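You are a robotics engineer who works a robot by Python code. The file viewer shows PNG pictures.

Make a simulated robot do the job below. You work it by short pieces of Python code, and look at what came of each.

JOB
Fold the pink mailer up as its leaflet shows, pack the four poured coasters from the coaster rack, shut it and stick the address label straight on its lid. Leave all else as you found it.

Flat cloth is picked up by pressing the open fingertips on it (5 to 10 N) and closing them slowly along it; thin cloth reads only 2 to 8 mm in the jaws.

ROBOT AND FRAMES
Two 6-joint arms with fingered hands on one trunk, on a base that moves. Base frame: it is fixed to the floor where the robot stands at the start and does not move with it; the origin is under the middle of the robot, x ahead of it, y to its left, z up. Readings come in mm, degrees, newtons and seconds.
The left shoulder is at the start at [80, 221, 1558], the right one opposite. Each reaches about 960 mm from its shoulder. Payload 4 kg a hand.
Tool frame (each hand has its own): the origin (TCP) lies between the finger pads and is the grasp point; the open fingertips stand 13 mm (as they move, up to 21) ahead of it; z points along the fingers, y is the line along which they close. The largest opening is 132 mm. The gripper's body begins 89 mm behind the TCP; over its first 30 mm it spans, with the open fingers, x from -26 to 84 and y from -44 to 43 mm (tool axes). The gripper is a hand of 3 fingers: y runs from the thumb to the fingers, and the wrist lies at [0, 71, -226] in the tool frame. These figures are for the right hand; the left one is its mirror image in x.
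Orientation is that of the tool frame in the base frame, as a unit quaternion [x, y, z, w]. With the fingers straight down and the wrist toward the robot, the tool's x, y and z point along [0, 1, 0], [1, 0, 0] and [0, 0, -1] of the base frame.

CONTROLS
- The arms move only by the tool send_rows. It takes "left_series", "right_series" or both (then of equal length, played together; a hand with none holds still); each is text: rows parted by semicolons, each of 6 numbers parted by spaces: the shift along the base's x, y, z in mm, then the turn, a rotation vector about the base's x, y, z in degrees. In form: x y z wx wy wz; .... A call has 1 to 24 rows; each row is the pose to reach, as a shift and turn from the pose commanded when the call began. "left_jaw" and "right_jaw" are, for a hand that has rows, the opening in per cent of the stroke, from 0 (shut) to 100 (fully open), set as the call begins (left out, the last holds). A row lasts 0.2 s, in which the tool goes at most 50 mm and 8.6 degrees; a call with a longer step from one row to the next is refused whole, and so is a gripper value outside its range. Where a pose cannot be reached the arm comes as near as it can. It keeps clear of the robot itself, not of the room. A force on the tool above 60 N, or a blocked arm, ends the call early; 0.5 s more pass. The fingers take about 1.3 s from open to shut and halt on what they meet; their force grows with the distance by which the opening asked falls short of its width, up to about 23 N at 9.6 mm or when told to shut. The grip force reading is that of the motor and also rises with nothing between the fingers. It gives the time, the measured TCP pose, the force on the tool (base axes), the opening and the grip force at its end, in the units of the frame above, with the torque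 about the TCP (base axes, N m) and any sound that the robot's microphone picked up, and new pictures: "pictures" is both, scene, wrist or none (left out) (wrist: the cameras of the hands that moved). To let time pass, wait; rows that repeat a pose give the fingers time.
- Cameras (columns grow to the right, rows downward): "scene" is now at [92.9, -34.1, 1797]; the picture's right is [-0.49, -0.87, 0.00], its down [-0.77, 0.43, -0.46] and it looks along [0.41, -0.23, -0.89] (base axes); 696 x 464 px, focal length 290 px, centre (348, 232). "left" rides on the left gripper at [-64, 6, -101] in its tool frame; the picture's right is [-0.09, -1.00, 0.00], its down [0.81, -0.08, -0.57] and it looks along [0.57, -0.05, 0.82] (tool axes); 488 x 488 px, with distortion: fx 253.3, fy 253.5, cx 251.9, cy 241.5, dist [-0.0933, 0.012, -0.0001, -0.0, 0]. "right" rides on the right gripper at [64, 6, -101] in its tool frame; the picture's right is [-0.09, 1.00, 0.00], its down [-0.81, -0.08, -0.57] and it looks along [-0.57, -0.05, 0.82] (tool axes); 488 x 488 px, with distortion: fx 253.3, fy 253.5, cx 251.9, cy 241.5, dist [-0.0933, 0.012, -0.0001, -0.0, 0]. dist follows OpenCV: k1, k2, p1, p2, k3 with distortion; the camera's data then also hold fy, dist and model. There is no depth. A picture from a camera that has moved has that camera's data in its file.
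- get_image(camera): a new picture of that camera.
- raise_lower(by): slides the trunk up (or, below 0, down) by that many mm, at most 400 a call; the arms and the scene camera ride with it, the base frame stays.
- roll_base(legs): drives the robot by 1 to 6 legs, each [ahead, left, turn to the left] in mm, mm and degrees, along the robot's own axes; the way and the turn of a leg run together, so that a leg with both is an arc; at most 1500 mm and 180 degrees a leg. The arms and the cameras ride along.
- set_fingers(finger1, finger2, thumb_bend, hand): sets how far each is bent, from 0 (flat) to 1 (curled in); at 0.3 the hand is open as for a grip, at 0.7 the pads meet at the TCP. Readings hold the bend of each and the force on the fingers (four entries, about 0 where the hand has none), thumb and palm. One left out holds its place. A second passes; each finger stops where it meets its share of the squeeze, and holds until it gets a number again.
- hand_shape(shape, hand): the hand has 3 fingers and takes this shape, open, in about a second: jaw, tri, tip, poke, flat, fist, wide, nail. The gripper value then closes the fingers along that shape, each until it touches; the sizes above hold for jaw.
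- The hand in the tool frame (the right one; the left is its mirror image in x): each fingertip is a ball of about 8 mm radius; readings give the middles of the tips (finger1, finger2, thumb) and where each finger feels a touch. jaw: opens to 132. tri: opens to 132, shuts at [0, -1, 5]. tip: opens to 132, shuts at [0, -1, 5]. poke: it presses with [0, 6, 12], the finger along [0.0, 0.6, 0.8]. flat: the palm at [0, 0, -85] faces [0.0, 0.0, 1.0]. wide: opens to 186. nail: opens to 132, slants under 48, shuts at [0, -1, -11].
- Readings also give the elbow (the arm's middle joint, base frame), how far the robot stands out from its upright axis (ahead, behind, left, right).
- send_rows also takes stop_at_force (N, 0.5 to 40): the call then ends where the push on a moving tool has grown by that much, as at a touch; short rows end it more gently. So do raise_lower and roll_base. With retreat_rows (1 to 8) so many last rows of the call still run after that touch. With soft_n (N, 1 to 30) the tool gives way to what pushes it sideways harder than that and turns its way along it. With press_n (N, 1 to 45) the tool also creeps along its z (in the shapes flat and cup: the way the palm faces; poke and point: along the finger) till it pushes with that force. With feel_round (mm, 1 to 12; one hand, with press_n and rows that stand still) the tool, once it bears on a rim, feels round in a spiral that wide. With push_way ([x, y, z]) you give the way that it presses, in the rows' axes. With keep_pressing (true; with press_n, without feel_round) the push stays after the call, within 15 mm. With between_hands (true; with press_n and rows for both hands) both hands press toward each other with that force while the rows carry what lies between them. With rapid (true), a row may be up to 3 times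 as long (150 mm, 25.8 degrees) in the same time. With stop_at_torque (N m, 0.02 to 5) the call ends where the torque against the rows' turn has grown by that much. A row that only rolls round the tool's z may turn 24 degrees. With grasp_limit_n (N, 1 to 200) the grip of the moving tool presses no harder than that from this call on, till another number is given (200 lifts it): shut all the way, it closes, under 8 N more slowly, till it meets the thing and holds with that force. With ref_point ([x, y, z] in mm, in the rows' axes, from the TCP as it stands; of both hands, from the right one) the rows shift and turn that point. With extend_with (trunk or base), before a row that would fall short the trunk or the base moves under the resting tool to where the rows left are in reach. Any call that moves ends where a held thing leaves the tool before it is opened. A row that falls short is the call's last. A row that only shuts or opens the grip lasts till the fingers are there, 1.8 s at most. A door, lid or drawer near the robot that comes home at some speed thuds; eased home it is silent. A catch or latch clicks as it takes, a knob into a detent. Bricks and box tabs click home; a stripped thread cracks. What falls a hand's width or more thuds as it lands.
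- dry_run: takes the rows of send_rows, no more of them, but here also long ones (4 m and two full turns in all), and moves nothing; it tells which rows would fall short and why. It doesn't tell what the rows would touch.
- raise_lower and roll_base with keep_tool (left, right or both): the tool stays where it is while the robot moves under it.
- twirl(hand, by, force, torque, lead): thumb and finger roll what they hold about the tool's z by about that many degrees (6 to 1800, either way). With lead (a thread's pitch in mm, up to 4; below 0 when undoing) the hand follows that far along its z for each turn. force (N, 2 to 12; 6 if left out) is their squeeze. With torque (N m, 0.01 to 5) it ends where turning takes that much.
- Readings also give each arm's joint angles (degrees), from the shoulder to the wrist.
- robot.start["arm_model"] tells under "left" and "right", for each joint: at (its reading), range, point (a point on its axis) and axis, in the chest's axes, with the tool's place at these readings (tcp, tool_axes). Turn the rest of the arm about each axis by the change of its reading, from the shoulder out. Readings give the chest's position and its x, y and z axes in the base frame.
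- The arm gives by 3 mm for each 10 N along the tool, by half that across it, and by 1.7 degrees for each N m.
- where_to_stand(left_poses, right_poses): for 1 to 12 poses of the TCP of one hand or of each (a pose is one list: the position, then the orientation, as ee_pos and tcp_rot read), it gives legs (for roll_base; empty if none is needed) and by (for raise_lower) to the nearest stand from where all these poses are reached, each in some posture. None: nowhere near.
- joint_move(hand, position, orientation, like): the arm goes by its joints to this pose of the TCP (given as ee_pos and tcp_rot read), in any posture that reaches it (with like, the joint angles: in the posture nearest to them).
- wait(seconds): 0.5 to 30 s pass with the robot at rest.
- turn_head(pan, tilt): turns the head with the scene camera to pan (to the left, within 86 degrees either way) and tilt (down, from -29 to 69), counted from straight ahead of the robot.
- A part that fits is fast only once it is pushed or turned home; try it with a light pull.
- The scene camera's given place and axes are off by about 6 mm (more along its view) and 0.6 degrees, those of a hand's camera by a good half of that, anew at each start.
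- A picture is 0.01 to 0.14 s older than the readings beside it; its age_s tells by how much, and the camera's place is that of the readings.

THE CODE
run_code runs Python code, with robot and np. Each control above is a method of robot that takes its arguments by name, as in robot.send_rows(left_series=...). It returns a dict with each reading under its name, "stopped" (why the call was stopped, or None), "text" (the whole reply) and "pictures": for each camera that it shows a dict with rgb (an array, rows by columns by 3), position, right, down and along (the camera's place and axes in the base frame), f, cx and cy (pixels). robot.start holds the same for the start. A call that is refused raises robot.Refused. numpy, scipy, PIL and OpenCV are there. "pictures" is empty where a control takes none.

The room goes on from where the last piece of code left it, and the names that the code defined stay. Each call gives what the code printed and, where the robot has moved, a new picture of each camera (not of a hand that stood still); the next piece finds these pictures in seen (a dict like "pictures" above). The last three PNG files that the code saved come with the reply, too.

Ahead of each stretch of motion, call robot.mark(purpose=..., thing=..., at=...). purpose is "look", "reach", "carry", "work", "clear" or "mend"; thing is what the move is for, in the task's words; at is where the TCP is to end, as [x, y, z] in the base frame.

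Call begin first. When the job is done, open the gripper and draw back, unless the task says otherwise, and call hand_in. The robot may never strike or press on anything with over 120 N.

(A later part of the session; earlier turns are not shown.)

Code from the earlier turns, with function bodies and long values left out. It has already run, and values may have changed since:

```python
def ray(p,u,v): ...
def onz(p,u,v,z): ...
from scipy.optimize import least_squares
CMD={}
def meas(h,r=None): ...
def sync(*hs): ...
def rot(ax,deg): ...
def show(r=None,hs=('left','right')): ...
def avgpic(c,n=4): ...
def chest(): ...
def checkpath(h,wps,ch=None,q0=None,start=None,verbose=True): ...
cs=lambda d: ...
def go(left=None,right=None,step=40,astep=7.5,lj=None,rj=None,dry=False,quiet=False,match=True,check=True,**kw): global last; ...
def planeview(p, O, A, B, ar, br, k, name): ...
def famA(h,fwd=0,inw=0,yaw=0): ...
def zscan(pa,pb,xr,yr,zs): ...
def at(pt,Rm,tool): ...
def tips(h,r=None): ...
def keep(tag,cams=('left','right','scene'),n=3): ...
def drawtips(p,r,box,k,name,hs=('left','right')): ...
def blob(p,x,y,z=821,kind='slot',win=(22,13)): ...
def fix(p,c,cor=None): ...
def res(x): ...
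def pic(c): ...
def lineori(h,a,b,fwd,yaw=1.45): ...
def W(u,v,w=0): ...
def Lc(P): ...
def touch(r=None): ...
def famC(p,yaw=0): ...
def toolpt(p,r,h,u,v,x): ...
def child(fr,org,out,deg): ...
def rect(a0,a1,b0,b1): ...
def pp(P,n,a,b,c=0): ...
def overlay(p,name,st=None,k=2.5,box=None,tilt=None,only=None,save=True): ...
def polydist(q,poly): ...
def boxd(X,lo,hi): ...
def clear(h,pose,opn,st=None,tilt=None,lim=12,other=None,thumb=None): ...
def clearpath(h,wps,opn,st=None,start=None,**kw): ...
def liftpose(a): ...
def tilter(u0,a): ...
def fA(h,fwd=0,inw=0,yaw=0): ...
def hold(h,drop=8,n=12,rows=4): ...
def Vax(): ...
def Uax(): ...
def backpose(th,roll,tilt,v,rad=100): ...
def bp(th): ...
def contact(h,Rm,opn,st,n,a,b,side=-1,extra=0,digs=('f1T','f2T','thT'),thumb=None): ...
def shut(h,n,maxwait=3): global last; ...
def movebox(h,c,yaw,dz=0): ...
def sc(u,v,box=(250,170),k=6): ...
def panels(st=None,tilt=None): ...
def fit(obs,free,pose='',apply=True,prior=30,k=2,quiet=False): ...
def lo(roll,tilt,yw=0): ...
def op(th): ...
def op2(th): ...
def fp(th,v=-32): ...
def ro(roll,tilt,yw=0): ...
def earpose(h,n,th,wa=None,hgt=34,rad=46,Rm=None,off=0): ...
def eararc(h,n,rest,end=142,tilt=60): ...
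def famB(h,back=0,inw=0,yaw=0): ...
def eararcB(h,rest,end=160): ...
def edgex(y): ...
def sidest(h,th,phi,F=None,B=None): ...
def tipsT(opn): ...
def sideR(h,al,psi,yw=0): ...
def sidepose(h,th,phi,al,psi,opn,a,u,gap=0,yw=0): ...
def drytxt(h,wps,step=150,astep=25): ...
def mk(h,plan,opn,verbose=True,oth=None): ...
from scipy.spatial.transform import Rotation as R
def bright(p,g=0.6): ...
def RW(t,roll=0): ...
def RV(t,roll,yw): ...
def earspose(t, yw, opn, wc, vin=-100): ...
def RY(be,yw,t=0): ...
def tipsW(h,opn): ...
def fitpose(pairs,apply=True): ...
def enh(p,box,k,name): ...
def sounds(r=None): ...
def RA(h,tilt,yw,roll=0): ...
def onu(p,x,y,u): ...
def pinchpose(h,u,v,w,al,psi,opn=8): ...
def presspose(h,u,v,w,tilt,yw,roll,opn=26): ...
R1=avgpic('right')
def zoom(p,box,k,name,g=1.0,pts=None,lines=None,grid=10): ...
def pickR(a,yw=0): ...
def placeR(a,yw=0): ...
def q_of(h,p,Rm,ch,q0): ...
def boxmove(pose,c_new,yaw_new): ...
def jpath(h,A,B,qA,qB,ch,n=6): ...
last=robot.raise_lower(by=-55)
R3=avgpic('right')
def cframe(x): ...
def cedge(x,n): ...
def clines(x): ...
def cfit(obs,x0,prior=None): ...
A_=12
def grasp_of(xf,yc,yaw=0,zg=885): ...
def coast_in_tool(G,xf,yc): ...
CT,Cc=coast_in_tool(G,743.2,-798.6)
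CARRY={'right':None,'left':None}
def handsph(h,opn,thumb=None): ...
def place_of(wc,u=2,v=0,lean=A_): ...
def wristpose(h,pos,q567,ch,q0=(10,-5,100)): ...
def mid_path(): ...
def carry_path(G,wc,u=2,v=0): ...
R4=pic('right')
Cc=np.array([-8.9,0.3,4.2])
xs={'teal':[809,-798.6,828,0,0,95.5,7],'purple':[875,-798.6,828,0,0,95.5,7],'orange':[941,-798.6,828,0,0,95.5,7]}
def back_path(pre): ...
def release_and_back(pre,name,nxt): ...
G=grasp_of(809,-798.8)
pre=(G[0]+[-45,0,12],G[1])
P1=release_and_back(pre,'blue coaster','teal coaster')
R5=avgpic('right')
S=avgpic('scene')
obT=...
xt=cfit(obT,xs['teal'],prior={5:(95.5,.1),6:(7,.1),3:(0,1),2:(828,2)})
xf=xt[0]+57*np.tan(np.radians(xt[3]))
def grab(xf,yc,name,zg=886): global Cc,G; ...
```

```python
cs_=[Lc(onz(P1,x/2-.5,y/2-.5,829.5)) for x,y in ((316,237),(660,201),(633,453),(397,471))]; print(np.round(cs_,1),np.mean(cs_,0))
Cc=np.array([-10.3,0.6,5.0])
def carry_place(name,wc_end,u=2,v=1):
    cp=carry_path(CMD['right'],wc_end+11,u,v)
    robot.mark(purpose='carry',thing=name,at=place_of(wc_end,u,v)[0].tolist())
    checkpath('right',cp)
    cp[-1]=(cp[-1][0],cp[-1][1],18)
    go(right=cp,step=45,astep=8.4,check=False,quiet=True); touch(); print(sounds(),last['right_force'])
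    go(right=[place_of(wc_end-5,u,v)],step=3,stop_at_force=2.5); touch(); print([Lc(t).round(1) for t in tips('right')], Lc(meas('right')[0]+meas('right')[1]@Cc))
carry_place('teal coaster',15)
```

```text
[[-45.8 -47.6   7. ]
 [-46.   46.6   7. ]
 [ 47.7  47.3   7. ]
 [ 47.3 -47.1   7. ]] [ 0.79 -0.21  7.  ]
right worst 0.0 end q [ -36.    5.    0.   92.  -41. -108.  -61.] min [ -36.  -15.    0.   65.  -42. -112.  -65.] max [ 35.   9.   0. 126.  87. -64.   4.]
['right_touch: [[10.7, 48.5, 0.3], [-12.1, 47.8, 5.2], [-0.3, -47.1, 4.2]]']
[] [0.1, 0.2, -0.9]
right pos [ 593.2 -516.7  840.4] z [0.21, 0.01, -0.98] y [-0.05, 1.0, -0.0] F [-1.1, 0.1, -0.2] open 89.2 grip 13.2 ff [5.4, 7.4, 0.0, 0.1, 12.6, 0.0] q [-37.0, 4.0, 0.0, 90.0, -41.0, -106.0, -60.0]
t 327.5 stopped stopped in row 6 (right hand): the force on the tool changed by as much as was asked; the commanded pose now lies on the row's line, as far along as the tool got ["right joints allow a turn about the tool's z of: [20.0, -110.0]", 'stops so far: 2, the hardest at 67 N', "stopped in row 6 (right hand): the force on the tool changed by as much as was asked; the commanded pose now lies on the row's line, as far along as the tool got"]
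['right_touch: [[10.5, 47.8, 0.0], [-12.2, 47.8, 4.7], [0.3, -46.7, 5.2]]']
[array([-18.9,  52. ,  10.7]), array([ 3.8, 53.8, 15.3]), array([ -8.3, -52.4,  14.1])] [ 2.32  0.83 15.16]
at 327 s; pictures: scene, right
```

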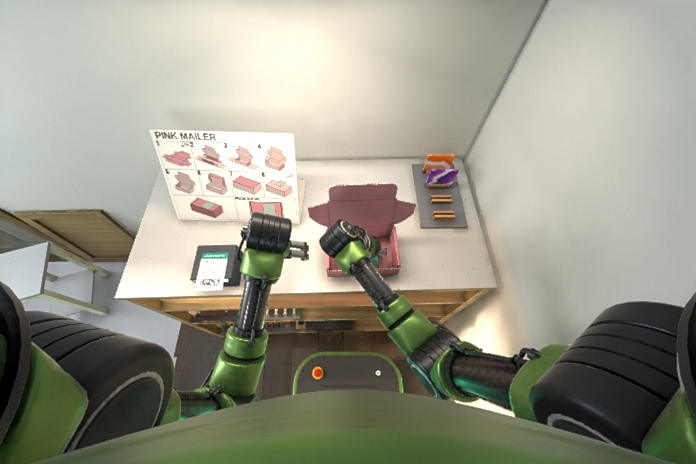

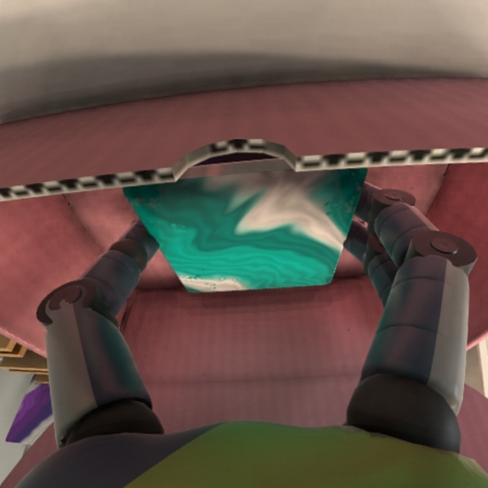

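```python
G=grasp_of(873.5,-798); pre=(G[0]+[-45,0,12],G[1])
checkpath('right',back_path(pre))
P2=release_and_back(pre,'teal coaster','purple coaster')
overlay(P2,'c.png',k=2)
xs['purple'][0]=873.5
R6=avgpic('right'); zoom(R6,(120,30,370,290),4,'a.png',0.8,lines=clines(xs['purple']))
```

```text
right worst 0.0 end q [ 24.  13.   0.  59.  88. -63.  -7.] min [ -36.  -15.    0.   59.  -42. -112.  -66.] max [ 35.  13.   0. 126.  88. -63.   3.]
[] 103.5
[]
right pos [ 829.4 -799.9  896. ] z [0.98, 0.0, -0.21] y [0.0, -1.0, -0.0] F [-0.1, 0.1, 0.0] open 114.9 grip 0.1 ff [0.0, 0.0, 0.1, 0.0, 0.1, 0.1] q [24.0, 13.0, 0.0, 60.0, 88.0, -63.0, -7.0]
t 336.3 stopped None ["right joints allow a turn about the tool's z of: [90.0, -230.0]", 'stops so far: 2, the hardest at 67 N']
at 336 s; pictures: scene, right, c.png, a.png
```

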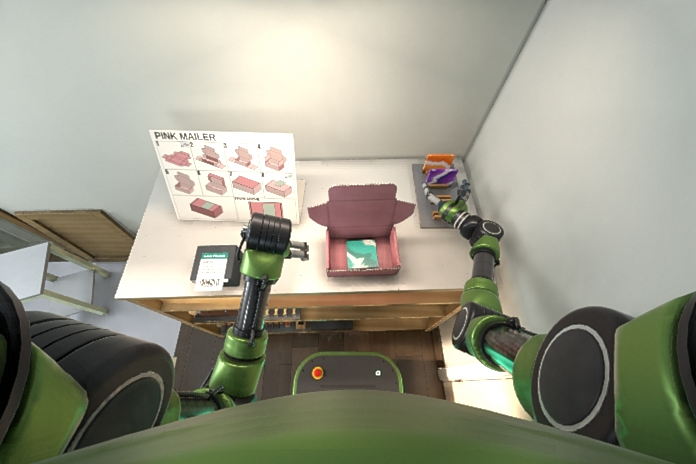

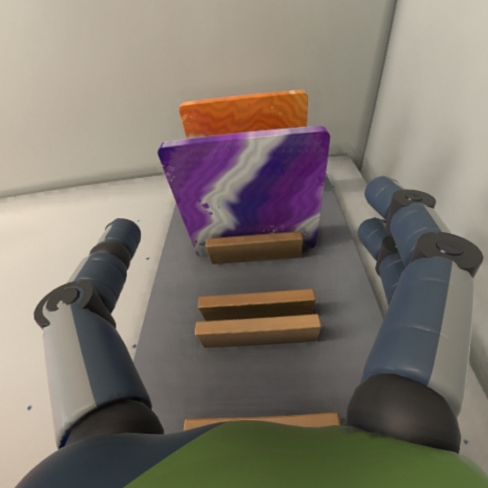

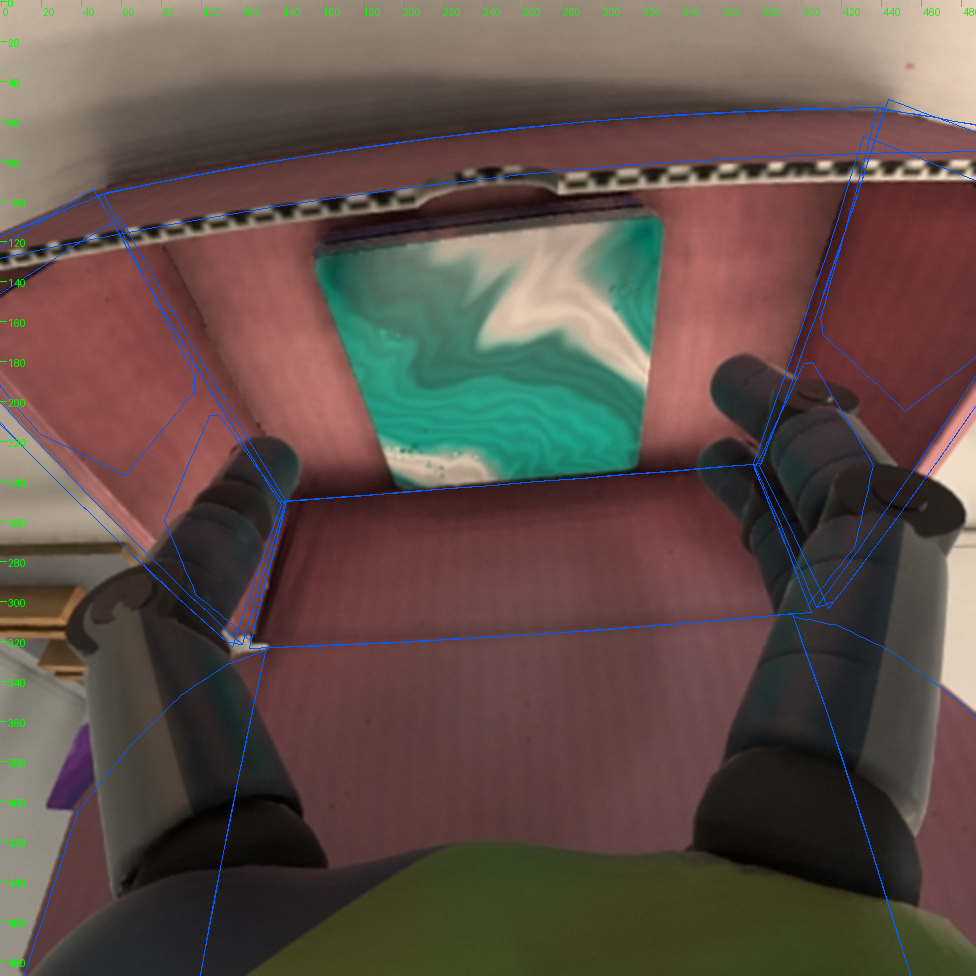

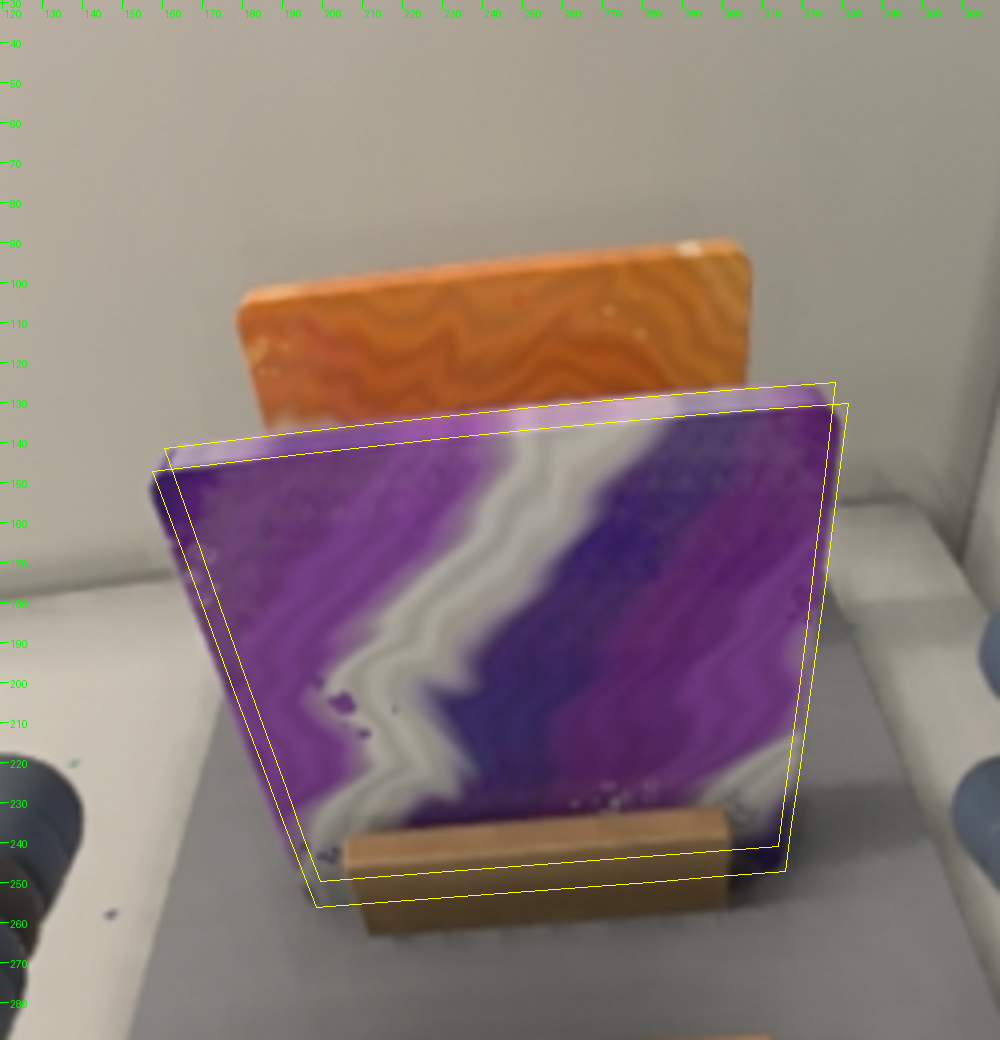

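```python
grab(873.2,-798.0,'purple coaster')
ff=last['right_finger forces']; ok=ff[0]>2 and ff[1]>2 and ff[4]>6 and 86<last['right_opening']<94
print(ok)
if ok:
    p,Rm=meas('right'); Cc=(np.array([877,-797.8,875.5])-p)@Rm; Cc[1]=0.6; print(Cc)
    carry_place('purple coaster',19,u=1.5,v=0.5)
```

```text
right pos [ 872.9 -798.   885.5] z [0.98, 0.0, -0.21] y [0.0, -1.0, 0.0] F [0.5, -0.5, -0.2] open 89.8 grip 12.8 ff [5.4, 7.2, 0.0, 0.0, 13.1, 0.0] q [21.0, 23.0, 0.0, 43.0, 93.0, -61.0, -15.0]
t 339.0 stopped None ["right joints allow a turn about the tool's z of: [40.0, -230.0]", 'stops so far: 2, the hardest at 67 N']
['right_touch: [[11.2, 48.3, 0.1], [-11.9, 47.7, 4.9], [-0.1, -46.6, 2.5]]']
tips [array([ 881.2, -849.8,  896.4]), array([ 875.4, -850.7,  872.6]), array([ 877.5, -744.8,  884.5])]
True
[-8.91  0.6   6.12]
right worst 0.0 end q [ -36.    5.    0.   93.  -41. -108.  -62.] min [ -36.  -15.    0.   48.  -42. -112.  -66.] max [ 35.  21.   0. 126.  91. -61.   4.]
['right_touch: [[11.2, 48.0, -0.9], [-11.1, 48.0, 5.3], [0.3, -47.6, 2.6]]']
[] [0.6, 0.1, -0.2]
right pos [ 593.2 -518.4  846.7] z [0.21, 0.01, -0.98] y [-0.05, 1.0, -0.0] F [-0.5, 0.1, 0.8] open 88.8 grip 12.9 ff [5.0, 7.2, 0.0, 0.0, 12.8, 0.0] q [-36.0, 5.0, 0.0, 91.0, -41.0, -107.0, -61.0]
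t 348.9 stopped stopped in row 6 (right hand): the force on the tool changed by as much as was asked; the commanded pose now lies on the row's line, as far along as the tool got ["right joints allow a turn about the tool's z of: [10.0, -110.0]", 'stops so far: 2, the hardest at 67 N', "stopped in row 6 (right hand): the force on the tool changed by as much as was asked; the commanded pose now lies on the row's line, as far along as the tool got"]
['right_touch: [[11.3, 46.5, 0.6], [-11.2, 47.9, 4.8], [0.2, -46.3, 3.8]]']
[array([-19.1,  50.6,  15.9]), array([ 5. , 53.1, 21.7]), array([ -8. , -54.7,  19.8])] [ 1.11 -0.87 20.1 ]
at 349 s; pictures: scene, right
```

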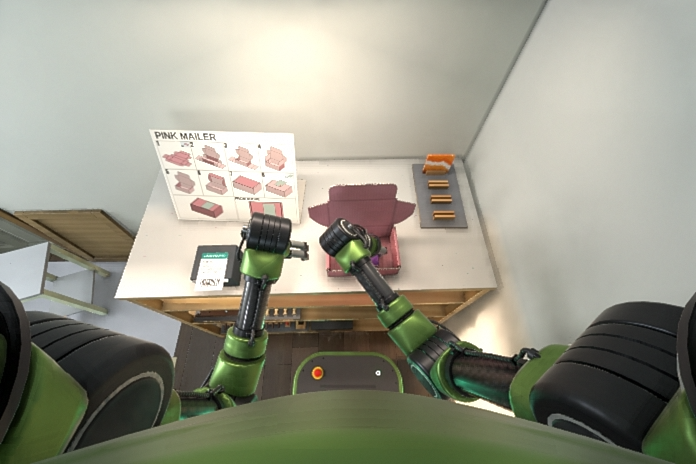

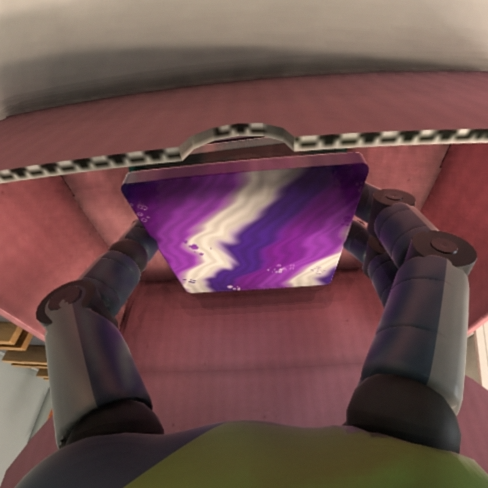

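```python
ch2=chest()+[0,0,-35]
g=grasp_of(939,-797,zg=888); print(q_of('right',g[0],g[1],ch2,[19,29,0,44,87,-59,-4]))
for wc in (26,40,50,60): P_=place_of(wc); print(wc,q_of('right',P_[0],P_[1],ch2,[-41,3,0,98,-42,-110,-56]))
```

```text
(np.float64(0.0), [19, 37, 0, 25, 96, -59, -19])
26 (np.float64(0.0), [-36, 5, 0, 98, -42, -112, -66])
40 (np.float64(0.0), [-36, 5, 0, 100, -43, -114, -68])
50 (np.float64(0.0), [-36, 5, 0, 101, -44, -115, -69])
60 (np.float64(3.2), [-36, 5, 0, 103, -44, -115, -70])
at 349 s; pictures: none, as the robot has not moved
```

```python
G=grasp_of(939,-797,zg=888); pre=(G[0]+[-48,0,12+35],G[1])
checkpath('right',back_path(pre))
P3=release_and_back(pre,'purple coaster','orange coaster')
last=robot.raise_lower(by=-35); sync(); show()
overlay(P3,'c.png',k=2)
xs['orange'][0]=939; xs['orange'][1]=-797.5
R7=avgpic('right'); zoom(R7,(120,30,370,290),4,'a.png',0.8,lines=clines(xs['orange']))
```

```text
right worst 0.0 end q [ 21.  22.   0.  53.  88. -60.  -4.] min [ -36.  -15.    0.   53.  -42. -112.  -66.] max [ 35.  22.   0. 126.  88. -60.   3.]
[] 103.8
[]
right pos [ 889.7 -799.3  935.7] z [0.98, -0.0, -0.21] y [-0.0, -1.0, 0.0] F [-0.1, 0.7, 0.2] open 115.5 grip 0.1 ff [0.0, 0.0, 0.0, 0.0, 0.0, 0.0] q [21.0, 21.0, 0.0, 56.0, 87.0, -60.0, -3.0]
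t 358.2 stopped None ["right joints allow a turn about the tool's z of: [80.0, -230.0]", 'stops so far: 2, the hardest at 67 N']
left pos [ 539.4 -331.1  936.1] z [0.24, -0.34, -0.91] y [-0.03, -0.94, 0.34] F [-0.6, 0.4, 0.2] open 26.5 grip 0.0 ff [0.1, 0.0, 0.0, 0.1, 0.0, 0.0] q [-14.0, -12.0, 0.0, 131.0, -24.0, -110.0, -80.0]
right pos [ 889.5 -797.3  900.2] z [0.98, -0.0, -0.21] y [-0.0, -1.0, 0.0] F [-0.3, -0.4, -0.2] open 115.5 grip 0.0 ff [0.0, 0.0, 0.1, 0.1, 0.1, 0.0] q [21.0, 21.0, 0.0, 55.0, 88.0, -60.0, -4.0]
t 359.4 stopped None ['stops so far: 2, the hardest at 67 N']
at 359 s; pictures: scene, right, left, c.png, a.png
```

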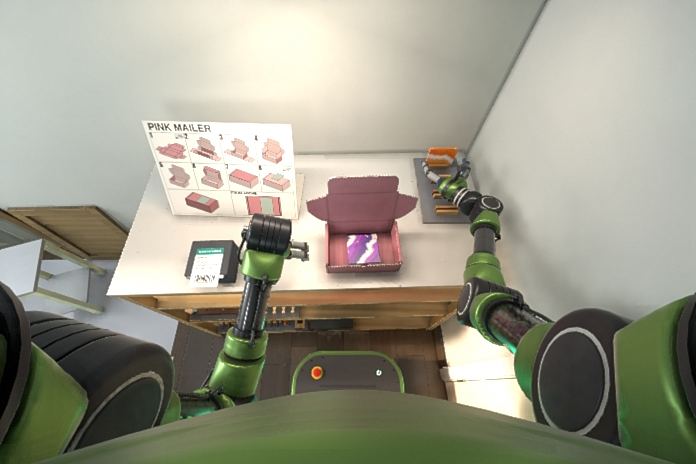

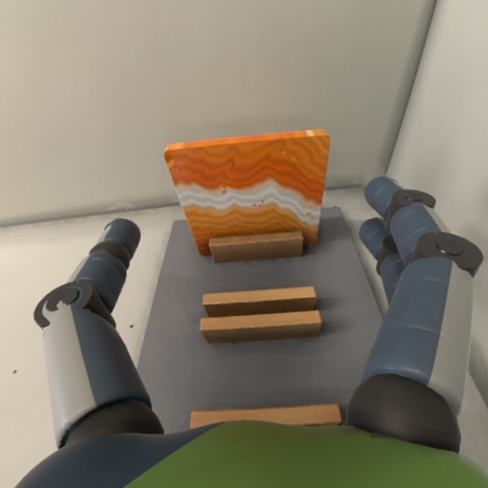

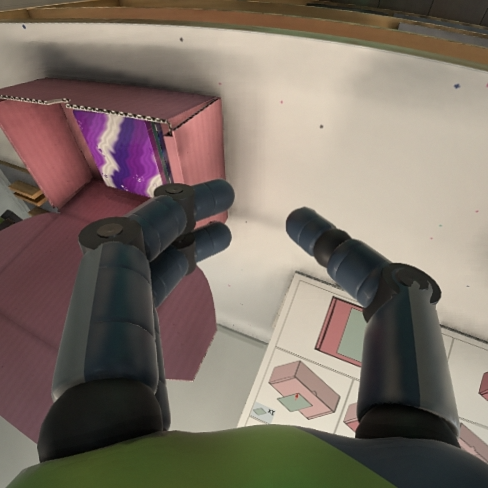

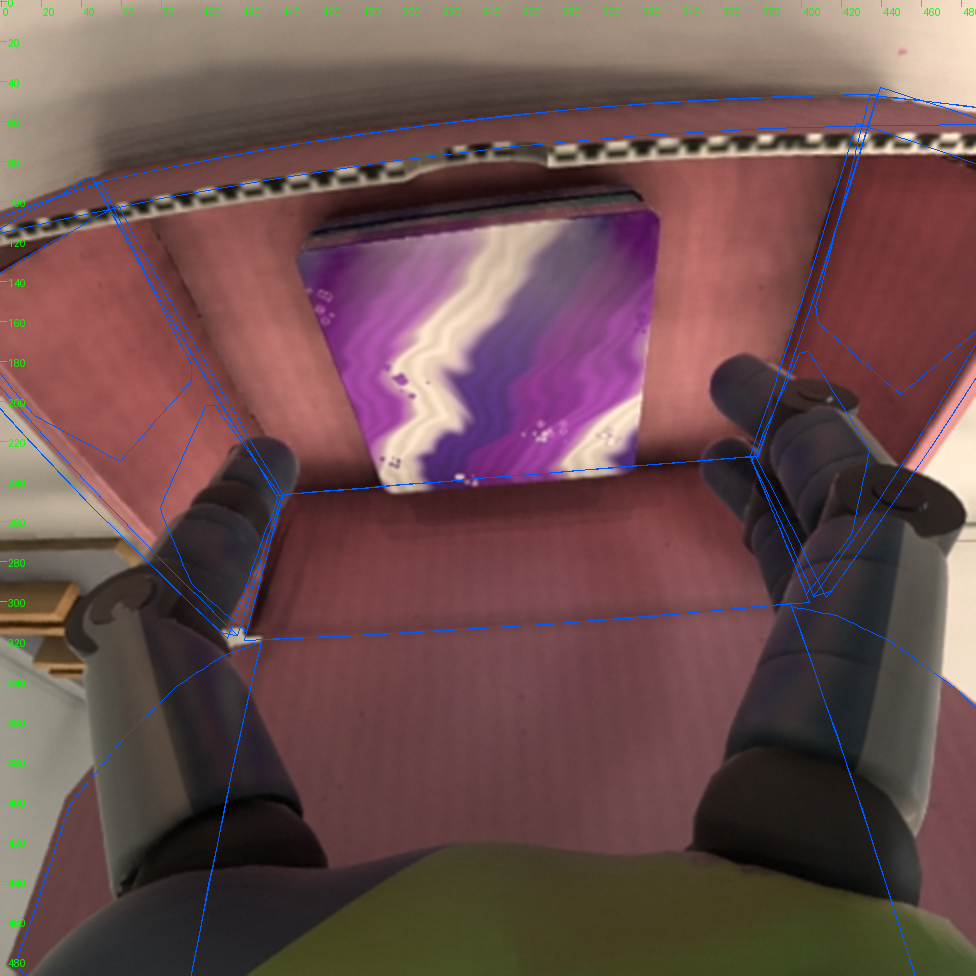

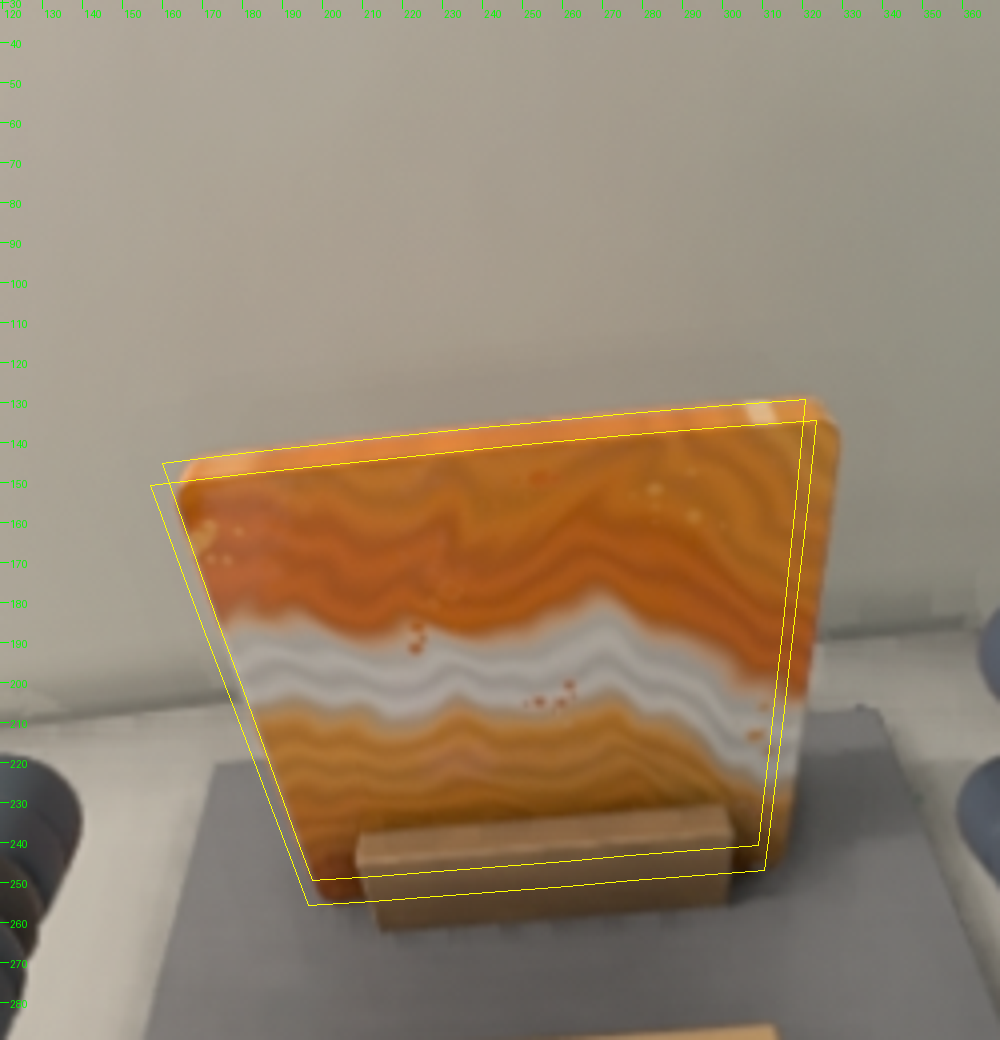

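```python
grab(939.0,-801.6,'orange coaster',zg=888)
ff=last['right_finger forces']; ok=ff[0]>2 and ff[1]>2 and ff[4]>6 and 86<last['right_opening']<94
print(ok)
Cc=np.array([-11.3,0.6,5.3])
def carry_path(G,wc,u=2,v=0):
    return [(G[0]+[-2,0,28],G[1],14),(np.array([690,-795,942.]),G[1])]+mid_path()+[wristpose('right',place_of(60,u,v)[0],(-41,-113,-69),chest()),place_of(wc,u,v)]
cp=carry_path(CMD['right'],37)
CARRY['right']=CT; clearpath('right',cp[2:],95,start=cp[1],lim=30,other=(meas('left'),26)); CARRY['right']=None
checkpath('right',cp); print(cp[-2][1].round(2),cp[-1][1].round(2))
```

```text
right pos [ 940.7 -802.1  889.6] z [0.98, 0.01, -0.2] y [0.01, -1.0, 0.0] F [0.3, 1.0, 0.1] open 88.2 grip 13.5 ff [5.4, 7.1, 0.0, 0.0, 13.2, 0.0] q [19.0, 36.0, 0.0, 27.0, 95.0, -60.0, -18.0]
t 362.9 stopped None ["right joints allow a turn about the tool's z of: [10.0, -220.0]", 'stops so far: 2, the hardest at 67 N']
['right_touch: [[10.8, 47.2, -3.7], [-12.4, 48.1, 1.6], [-0.5, -46.5, 1.0]]']
tips [array([ 949.4, -852.2,  899.9]), array([ 944.2, -854.6,  876.8]), array([ 943.8, -748.4,  889.1])]
True
right clear {'sR': (17, 'thT', 32), 'oR': (22, 'thT', 28), 'iR': (17, 'thT', 32), 'eFR': (24, 'thT', 31), 'F': (21, 'load', 37), 'lid': (25, 'load', 41), 'B': (21, 'load', 44), 'base': (24, 'f1T', 44), 'table': (26, 'f1T', 44)} of 45
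right worst 0.0 end q [ -36.    5.    0.   99.  -43. -113.  -67.] min [ -36.  -16.    0.   32.  -43. -113.  -69.] max [ 35.  34.   0. 131.  94. -59.  10.]
[[-0.97 -0.08  0.23]
 [-0.06  1.    0.08]
 [-0.24  0.06 -0.97]] [[-0.98 -0.05  0.21]
 [-0.05  1.    0.01]
 [-0.21  0.   -0.98]]
at 363 s; pictures: scene, right
```

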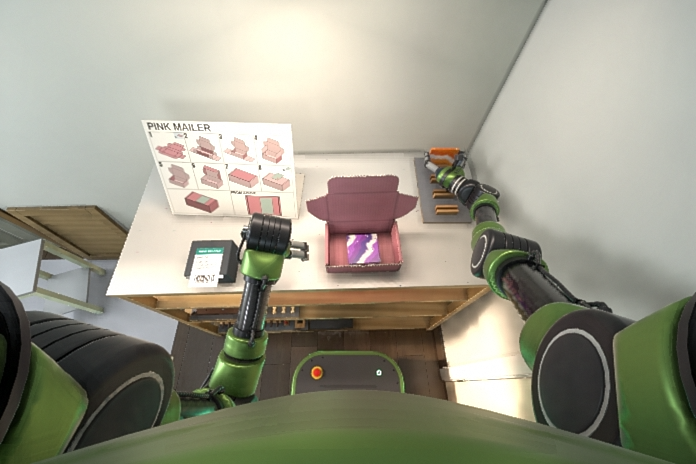

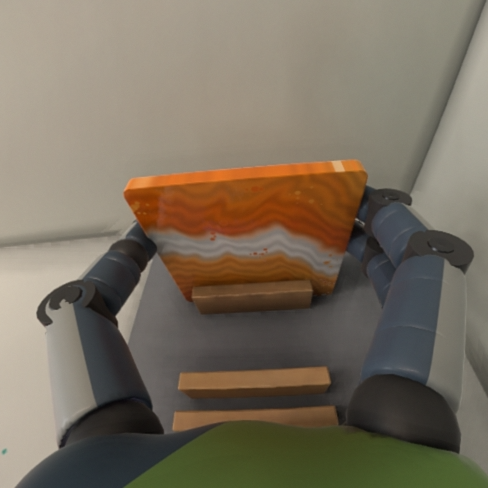

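```python
Cc=np.array([-12.5,0.5,3.0])
carry_place('orange coaster',26,u=1.5,v=0.5)
```

```text
right worst 0.0 end q [ -36.    5.    0.   99.  -43. -113.  -66.] min [ -36.  -16.    0.   32.  -43. -113.  -69.] max [ 35.  34.   0. 131.  94. -59.  10.]
right pos [ 656.2 -763.2  954.2] z [0.97, 0.14, -0.19] y [0.2, -0.92, 0.33] F [-0.5, 0.1, -0.4] open 77.4 grip 0.1 ff [0.0, 0.1, 0.0, 0.0, 0.0, 0.1] q [34.0, -14.0, 0.0, 108.0, 69.0, -85.0, -1.0]
t 366.0 stopped stopped in row 14 (right hand): the held thing left the tool; the commanded pose is now the measured one ["right joints allow a turn about the tool's z of: [130.0, -200.0]", 'stops so far: 2, the hardest at 67 N', 'stopped in row 14 (right hand): the held thing left the tool; the commanded pose is now the measured one']
Traceback (most recent call last):
  File "code194", line 2, in <module>
    carry_place('orange coaster',26,u=1.5,v=0.5)
    ~~~~~~~~~~~^^^^^^^^^^^^^^^^^^^^^^^^^^^^^^^^^
  File "code188", line 8, in carry_place
    go(right=cp,step=45,astep=8.4,check=False,quiet=True); touch(); print(sounds(),last['right_force'])
    ~~^^^^^^^^^^^^^^^^^^^^^^^^^^^^^^^^^^^^^^^^^^^^^^^^^^^
  File "code8", line 27, in go
    show(hs=list(P)); raise RuntimeError('stopped: '+str(last['stopped']))
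                      ^^^^^^^^^^^^^^^^^^^^^^^^^^^^^^^^^^^^^^^^^^^^^^^^^^^^
RuntimeError: stopped: stopped in row 14 (right hand): the held thing left the tool; the commanded pose is now the measured one
at 366 s; pictures: scene, right
```

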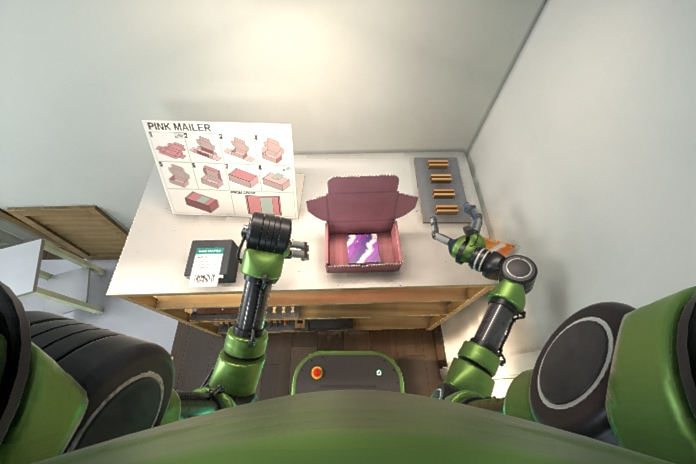

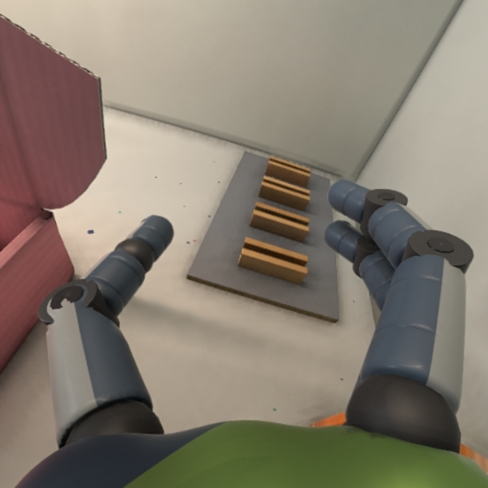

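```python
print(last['text'][-600:])
S=avgpic('scene'); zoom(S,(440,190,560,310),9,'a.png',0.9)
Rr=avgpic('right'); zoom(Rr,(260,340,488,488),4,'b.png',0.8)
Ll=avgpic('left'); zoom(Ll,(0,0,200,260),4,'c.png',0.8)
for q in ((486,240),(517,246),(508,256)): print(onz(S,*q,827))
```

```text
7.2, 4.4]]
right_joint angles: [34.4, -13.6, 0.0, 108.1, 68.6, -85.4, -1.3]
right_elbow: [165.1, -663.2, 1033.1]
right joints allow a turn about the tool's z of: [130.0, -200.0]
trunk travel left (down, up): [-659.0, 181.0]
robot x, y, heading: [128.3, -471.2, 0.0]
stands out: [556.0, 290.0, 307.0, 451.0]
chest position: [130.6, -472.6, 1406.5]
chest axes: [[1.0, -0.004, -0.0015], [0.004, 1.0, 0.0005], [0.0015, -0.0005, 1.0]]
head pan, tilt: [-0.1, 61.9]
stops so far: 2, the hardest at 67 N
stopped in row 14 (right hand): the held thing left the tool; the commanded pose is now the measured one
[ 633.55 -909.36  827.  ]
[  612.22 -1001.15   827.  ]
[ 578.6  -964.19  827.  ]
at 367 s; pictures: a.png, b.png, c.png
```

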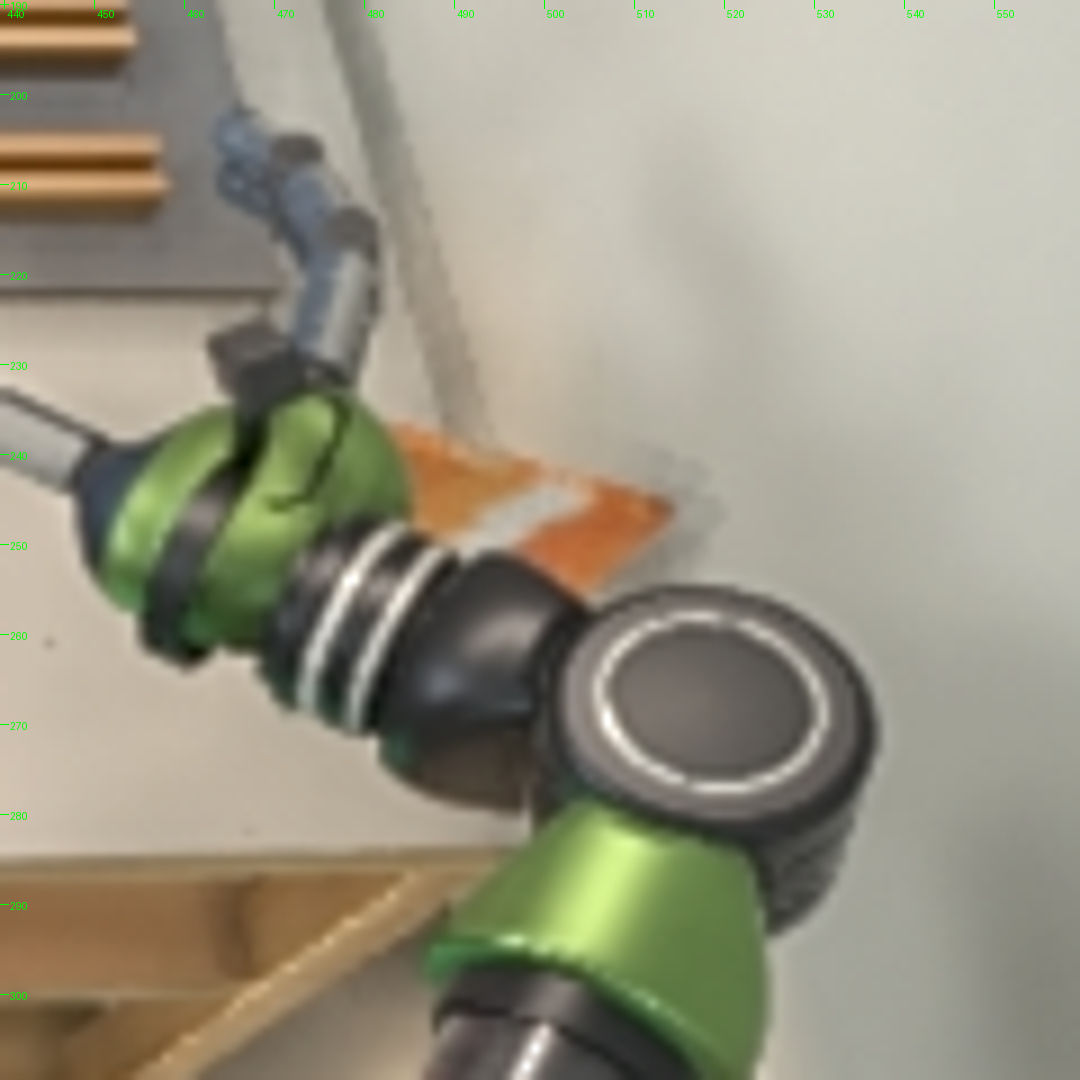

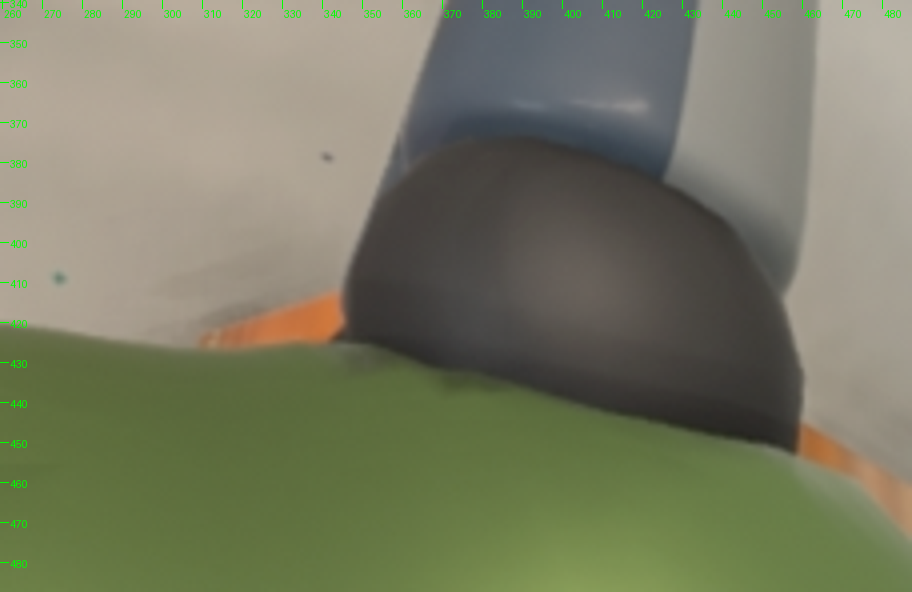

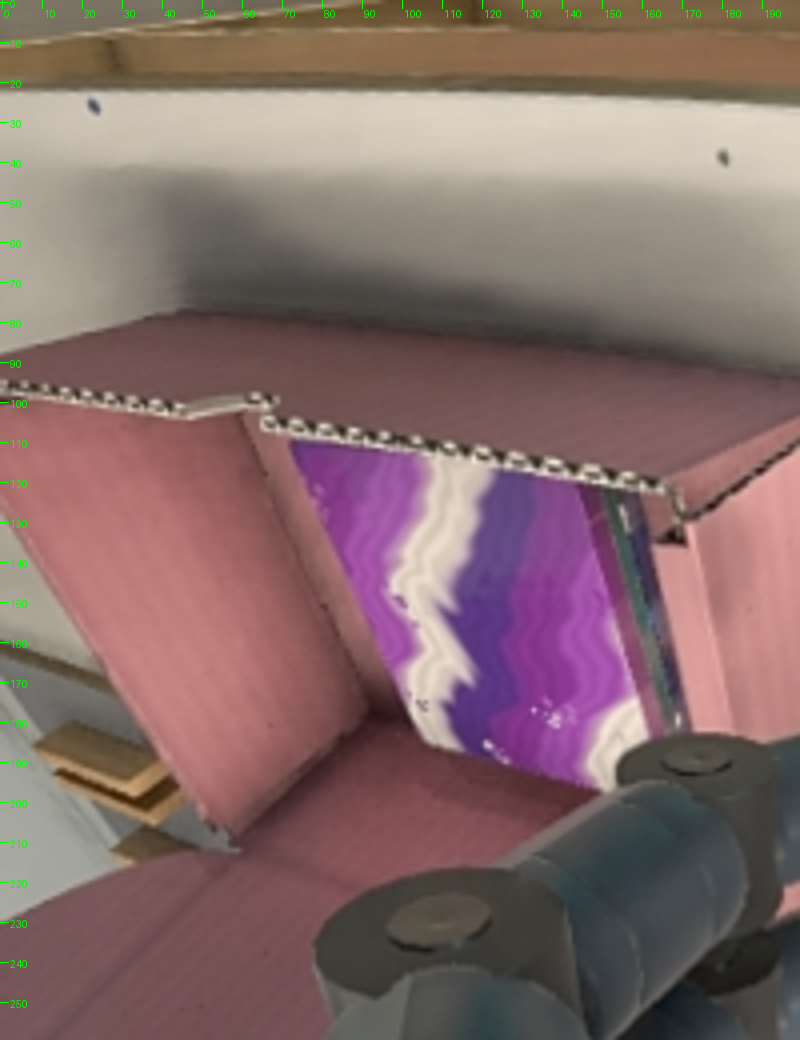

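```python
S_=avgpic('scene'); zoom(S_,(440,190,560,310),9,'a.png',0.9)
print(np.abs(S_['rgb'][225:265,475:525].astype(int)-S['rgb'][225:265,475:525]).max())
Rr=avgpic('right'); zoom(Rr,(260,340,488,488),4,'b.png',0.8)
for y in (-955,-965,-975):
    o,d=ray(S_,514,246); t=(y-o[1])/d[1]; print(o+t*d)
for q in ((483,237),(487,226),(490,237),(474,192),(496,283)): print(q,onz(S_,*q,820))
```

```text
3
[ 585.05 -955.    885.04]
[ 592.44 -965.    869.27]
[ 599.84 -975.    853.5 ]
(483, 237) [ 647.75 -905.96  820.  ]
(487, 226) [ 687.87 -927.99  820.  ]
(490, 237) [ 647.63 -928.31  820.  ]
(474, 192) [ 823.4  -913.96  820.  ]
(496, 283) [ 495.56 -910.22  820.  ]
at 367 s; pictures: a.png, b.png
```

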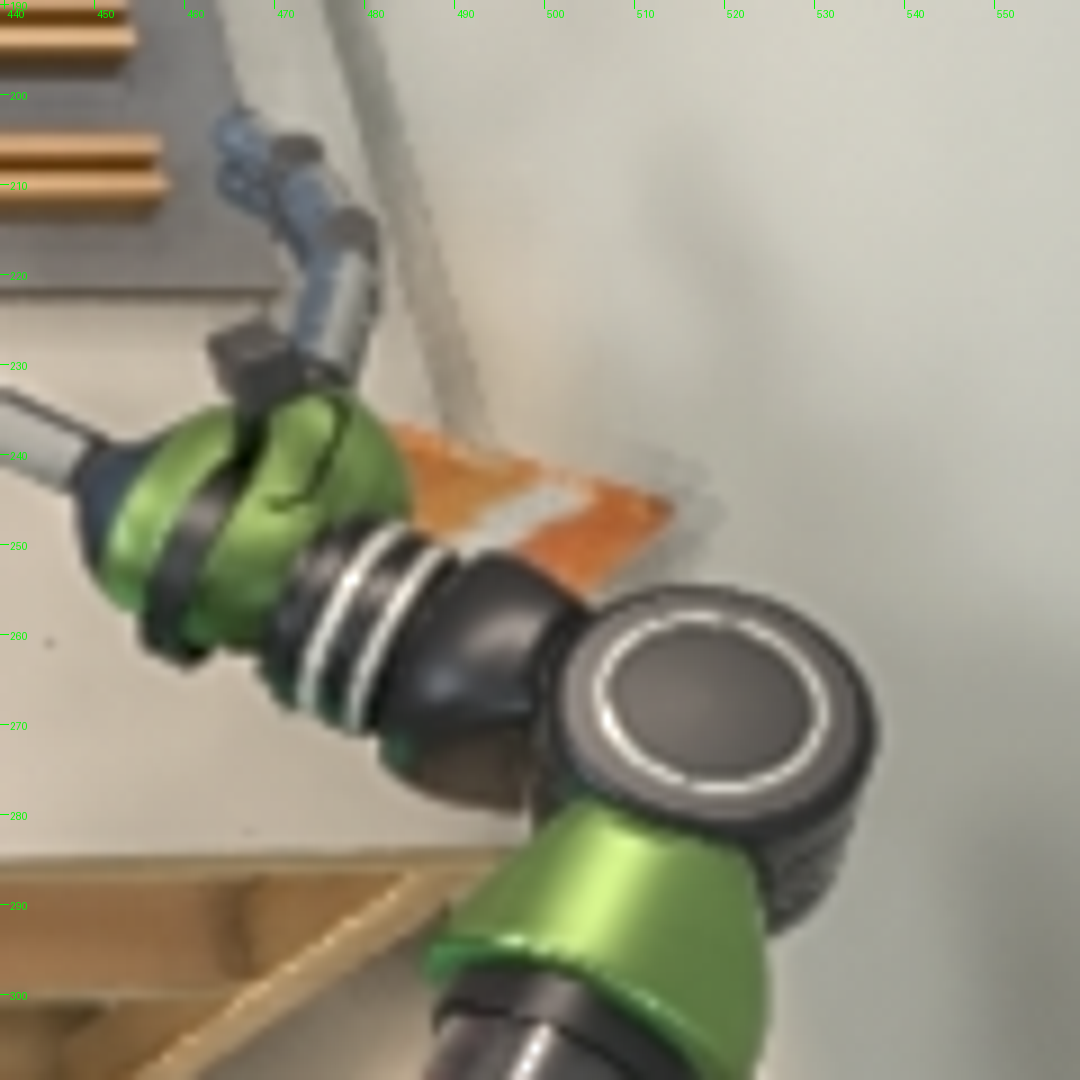

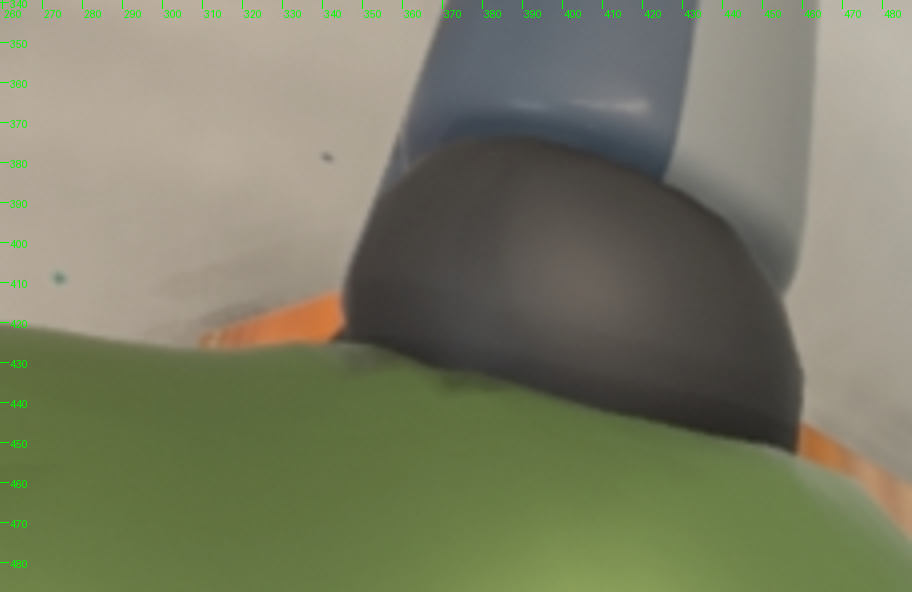

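```python
def sq(x):  # centre of top face, rotvec(deg)
    Rm=R.from_rotvec(np.radians(x[3:6])).as_matrix(); h=47.6
    return np.array([x[:3]+Rm@np.array(c) for c in ([h,h,0],[h,-h,0],[-h,-h,0],[-h,h,0])]),Rm
def sqlines(x):
    C,Rm=sq(x); return [list(C)+[C[0]],[c-Rm[:,2]*7 for c in list(C)+[C[0]]]]
def sqfit(obs,x0,extra=None,pr_=True):
    def f(x):
        C,Rm=sq(x); r=[]
        for p,(i,j,dz),pts in obs:
            a=C[i]-Rm[:,2]*dz; d=C[j]-C[i]; d/=np.linalg.norm(d)
            for q in pts:
                o,v=ray(p,*q); nn=np.cross(v,d); nn/=np.linalg.norm(nn); r.append((a-o)@nn/np.linalg.norm((C[i]+C[j])/2-o)*p['f'])
        if extra: r+=list(extra(C,Rm))
        return np.array(r)
    r=least_squares(f,x0); C,Rm=sq(r.x)
    if pr_: print(r.x.round(1),'rms',np.sqrt(np.mean(r.fun**2)).round(2),'n',Rm[:,2].round(2),'\n',C.round(1))
    return r.x
obO=[(S_,(1,2,0),[(484,236.7),(499,241),(512,245.3)]),(S_,(2,3,0),[(513,248),(506,255)]),(Rr,(1,2,0),[(461,445.5),(487,461.5)]),(Rr,(0,1,0),[(312,423),(344,412.3)])]
x0=np.r_[590,-900,850,R.from_matrix(rot([1,0,0],-25)@rot([0,0,1],-30)).as_rotvec(degrees=True)]
xo=sqfit(obO,x0,extra=lambda C,Rm:[(min(C[:,2]-7*Rm[2,2])-819)/2])
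zoom(S_,(440,190,560,310),9,'a.png',0.9,lines=sqlines(xo)); zoom(Rr,(260,340,488,488),4,'b.png',0.8,lines=sqlines(xo))
```

```text
[ 591.9 -901.9  868.4  -82.8  -52.9   54.2] rms 0.72 n [-0.93  0.37 -0.06] 
 [[ 611.2 -861.2  818.3]
 [ 608.1 -854.3  913.2]
 [ 572.6 -942.5  918.5]
 [ 575.7 -949.4  823.6]]
at 367 s; pictures: a.png, b.png
```

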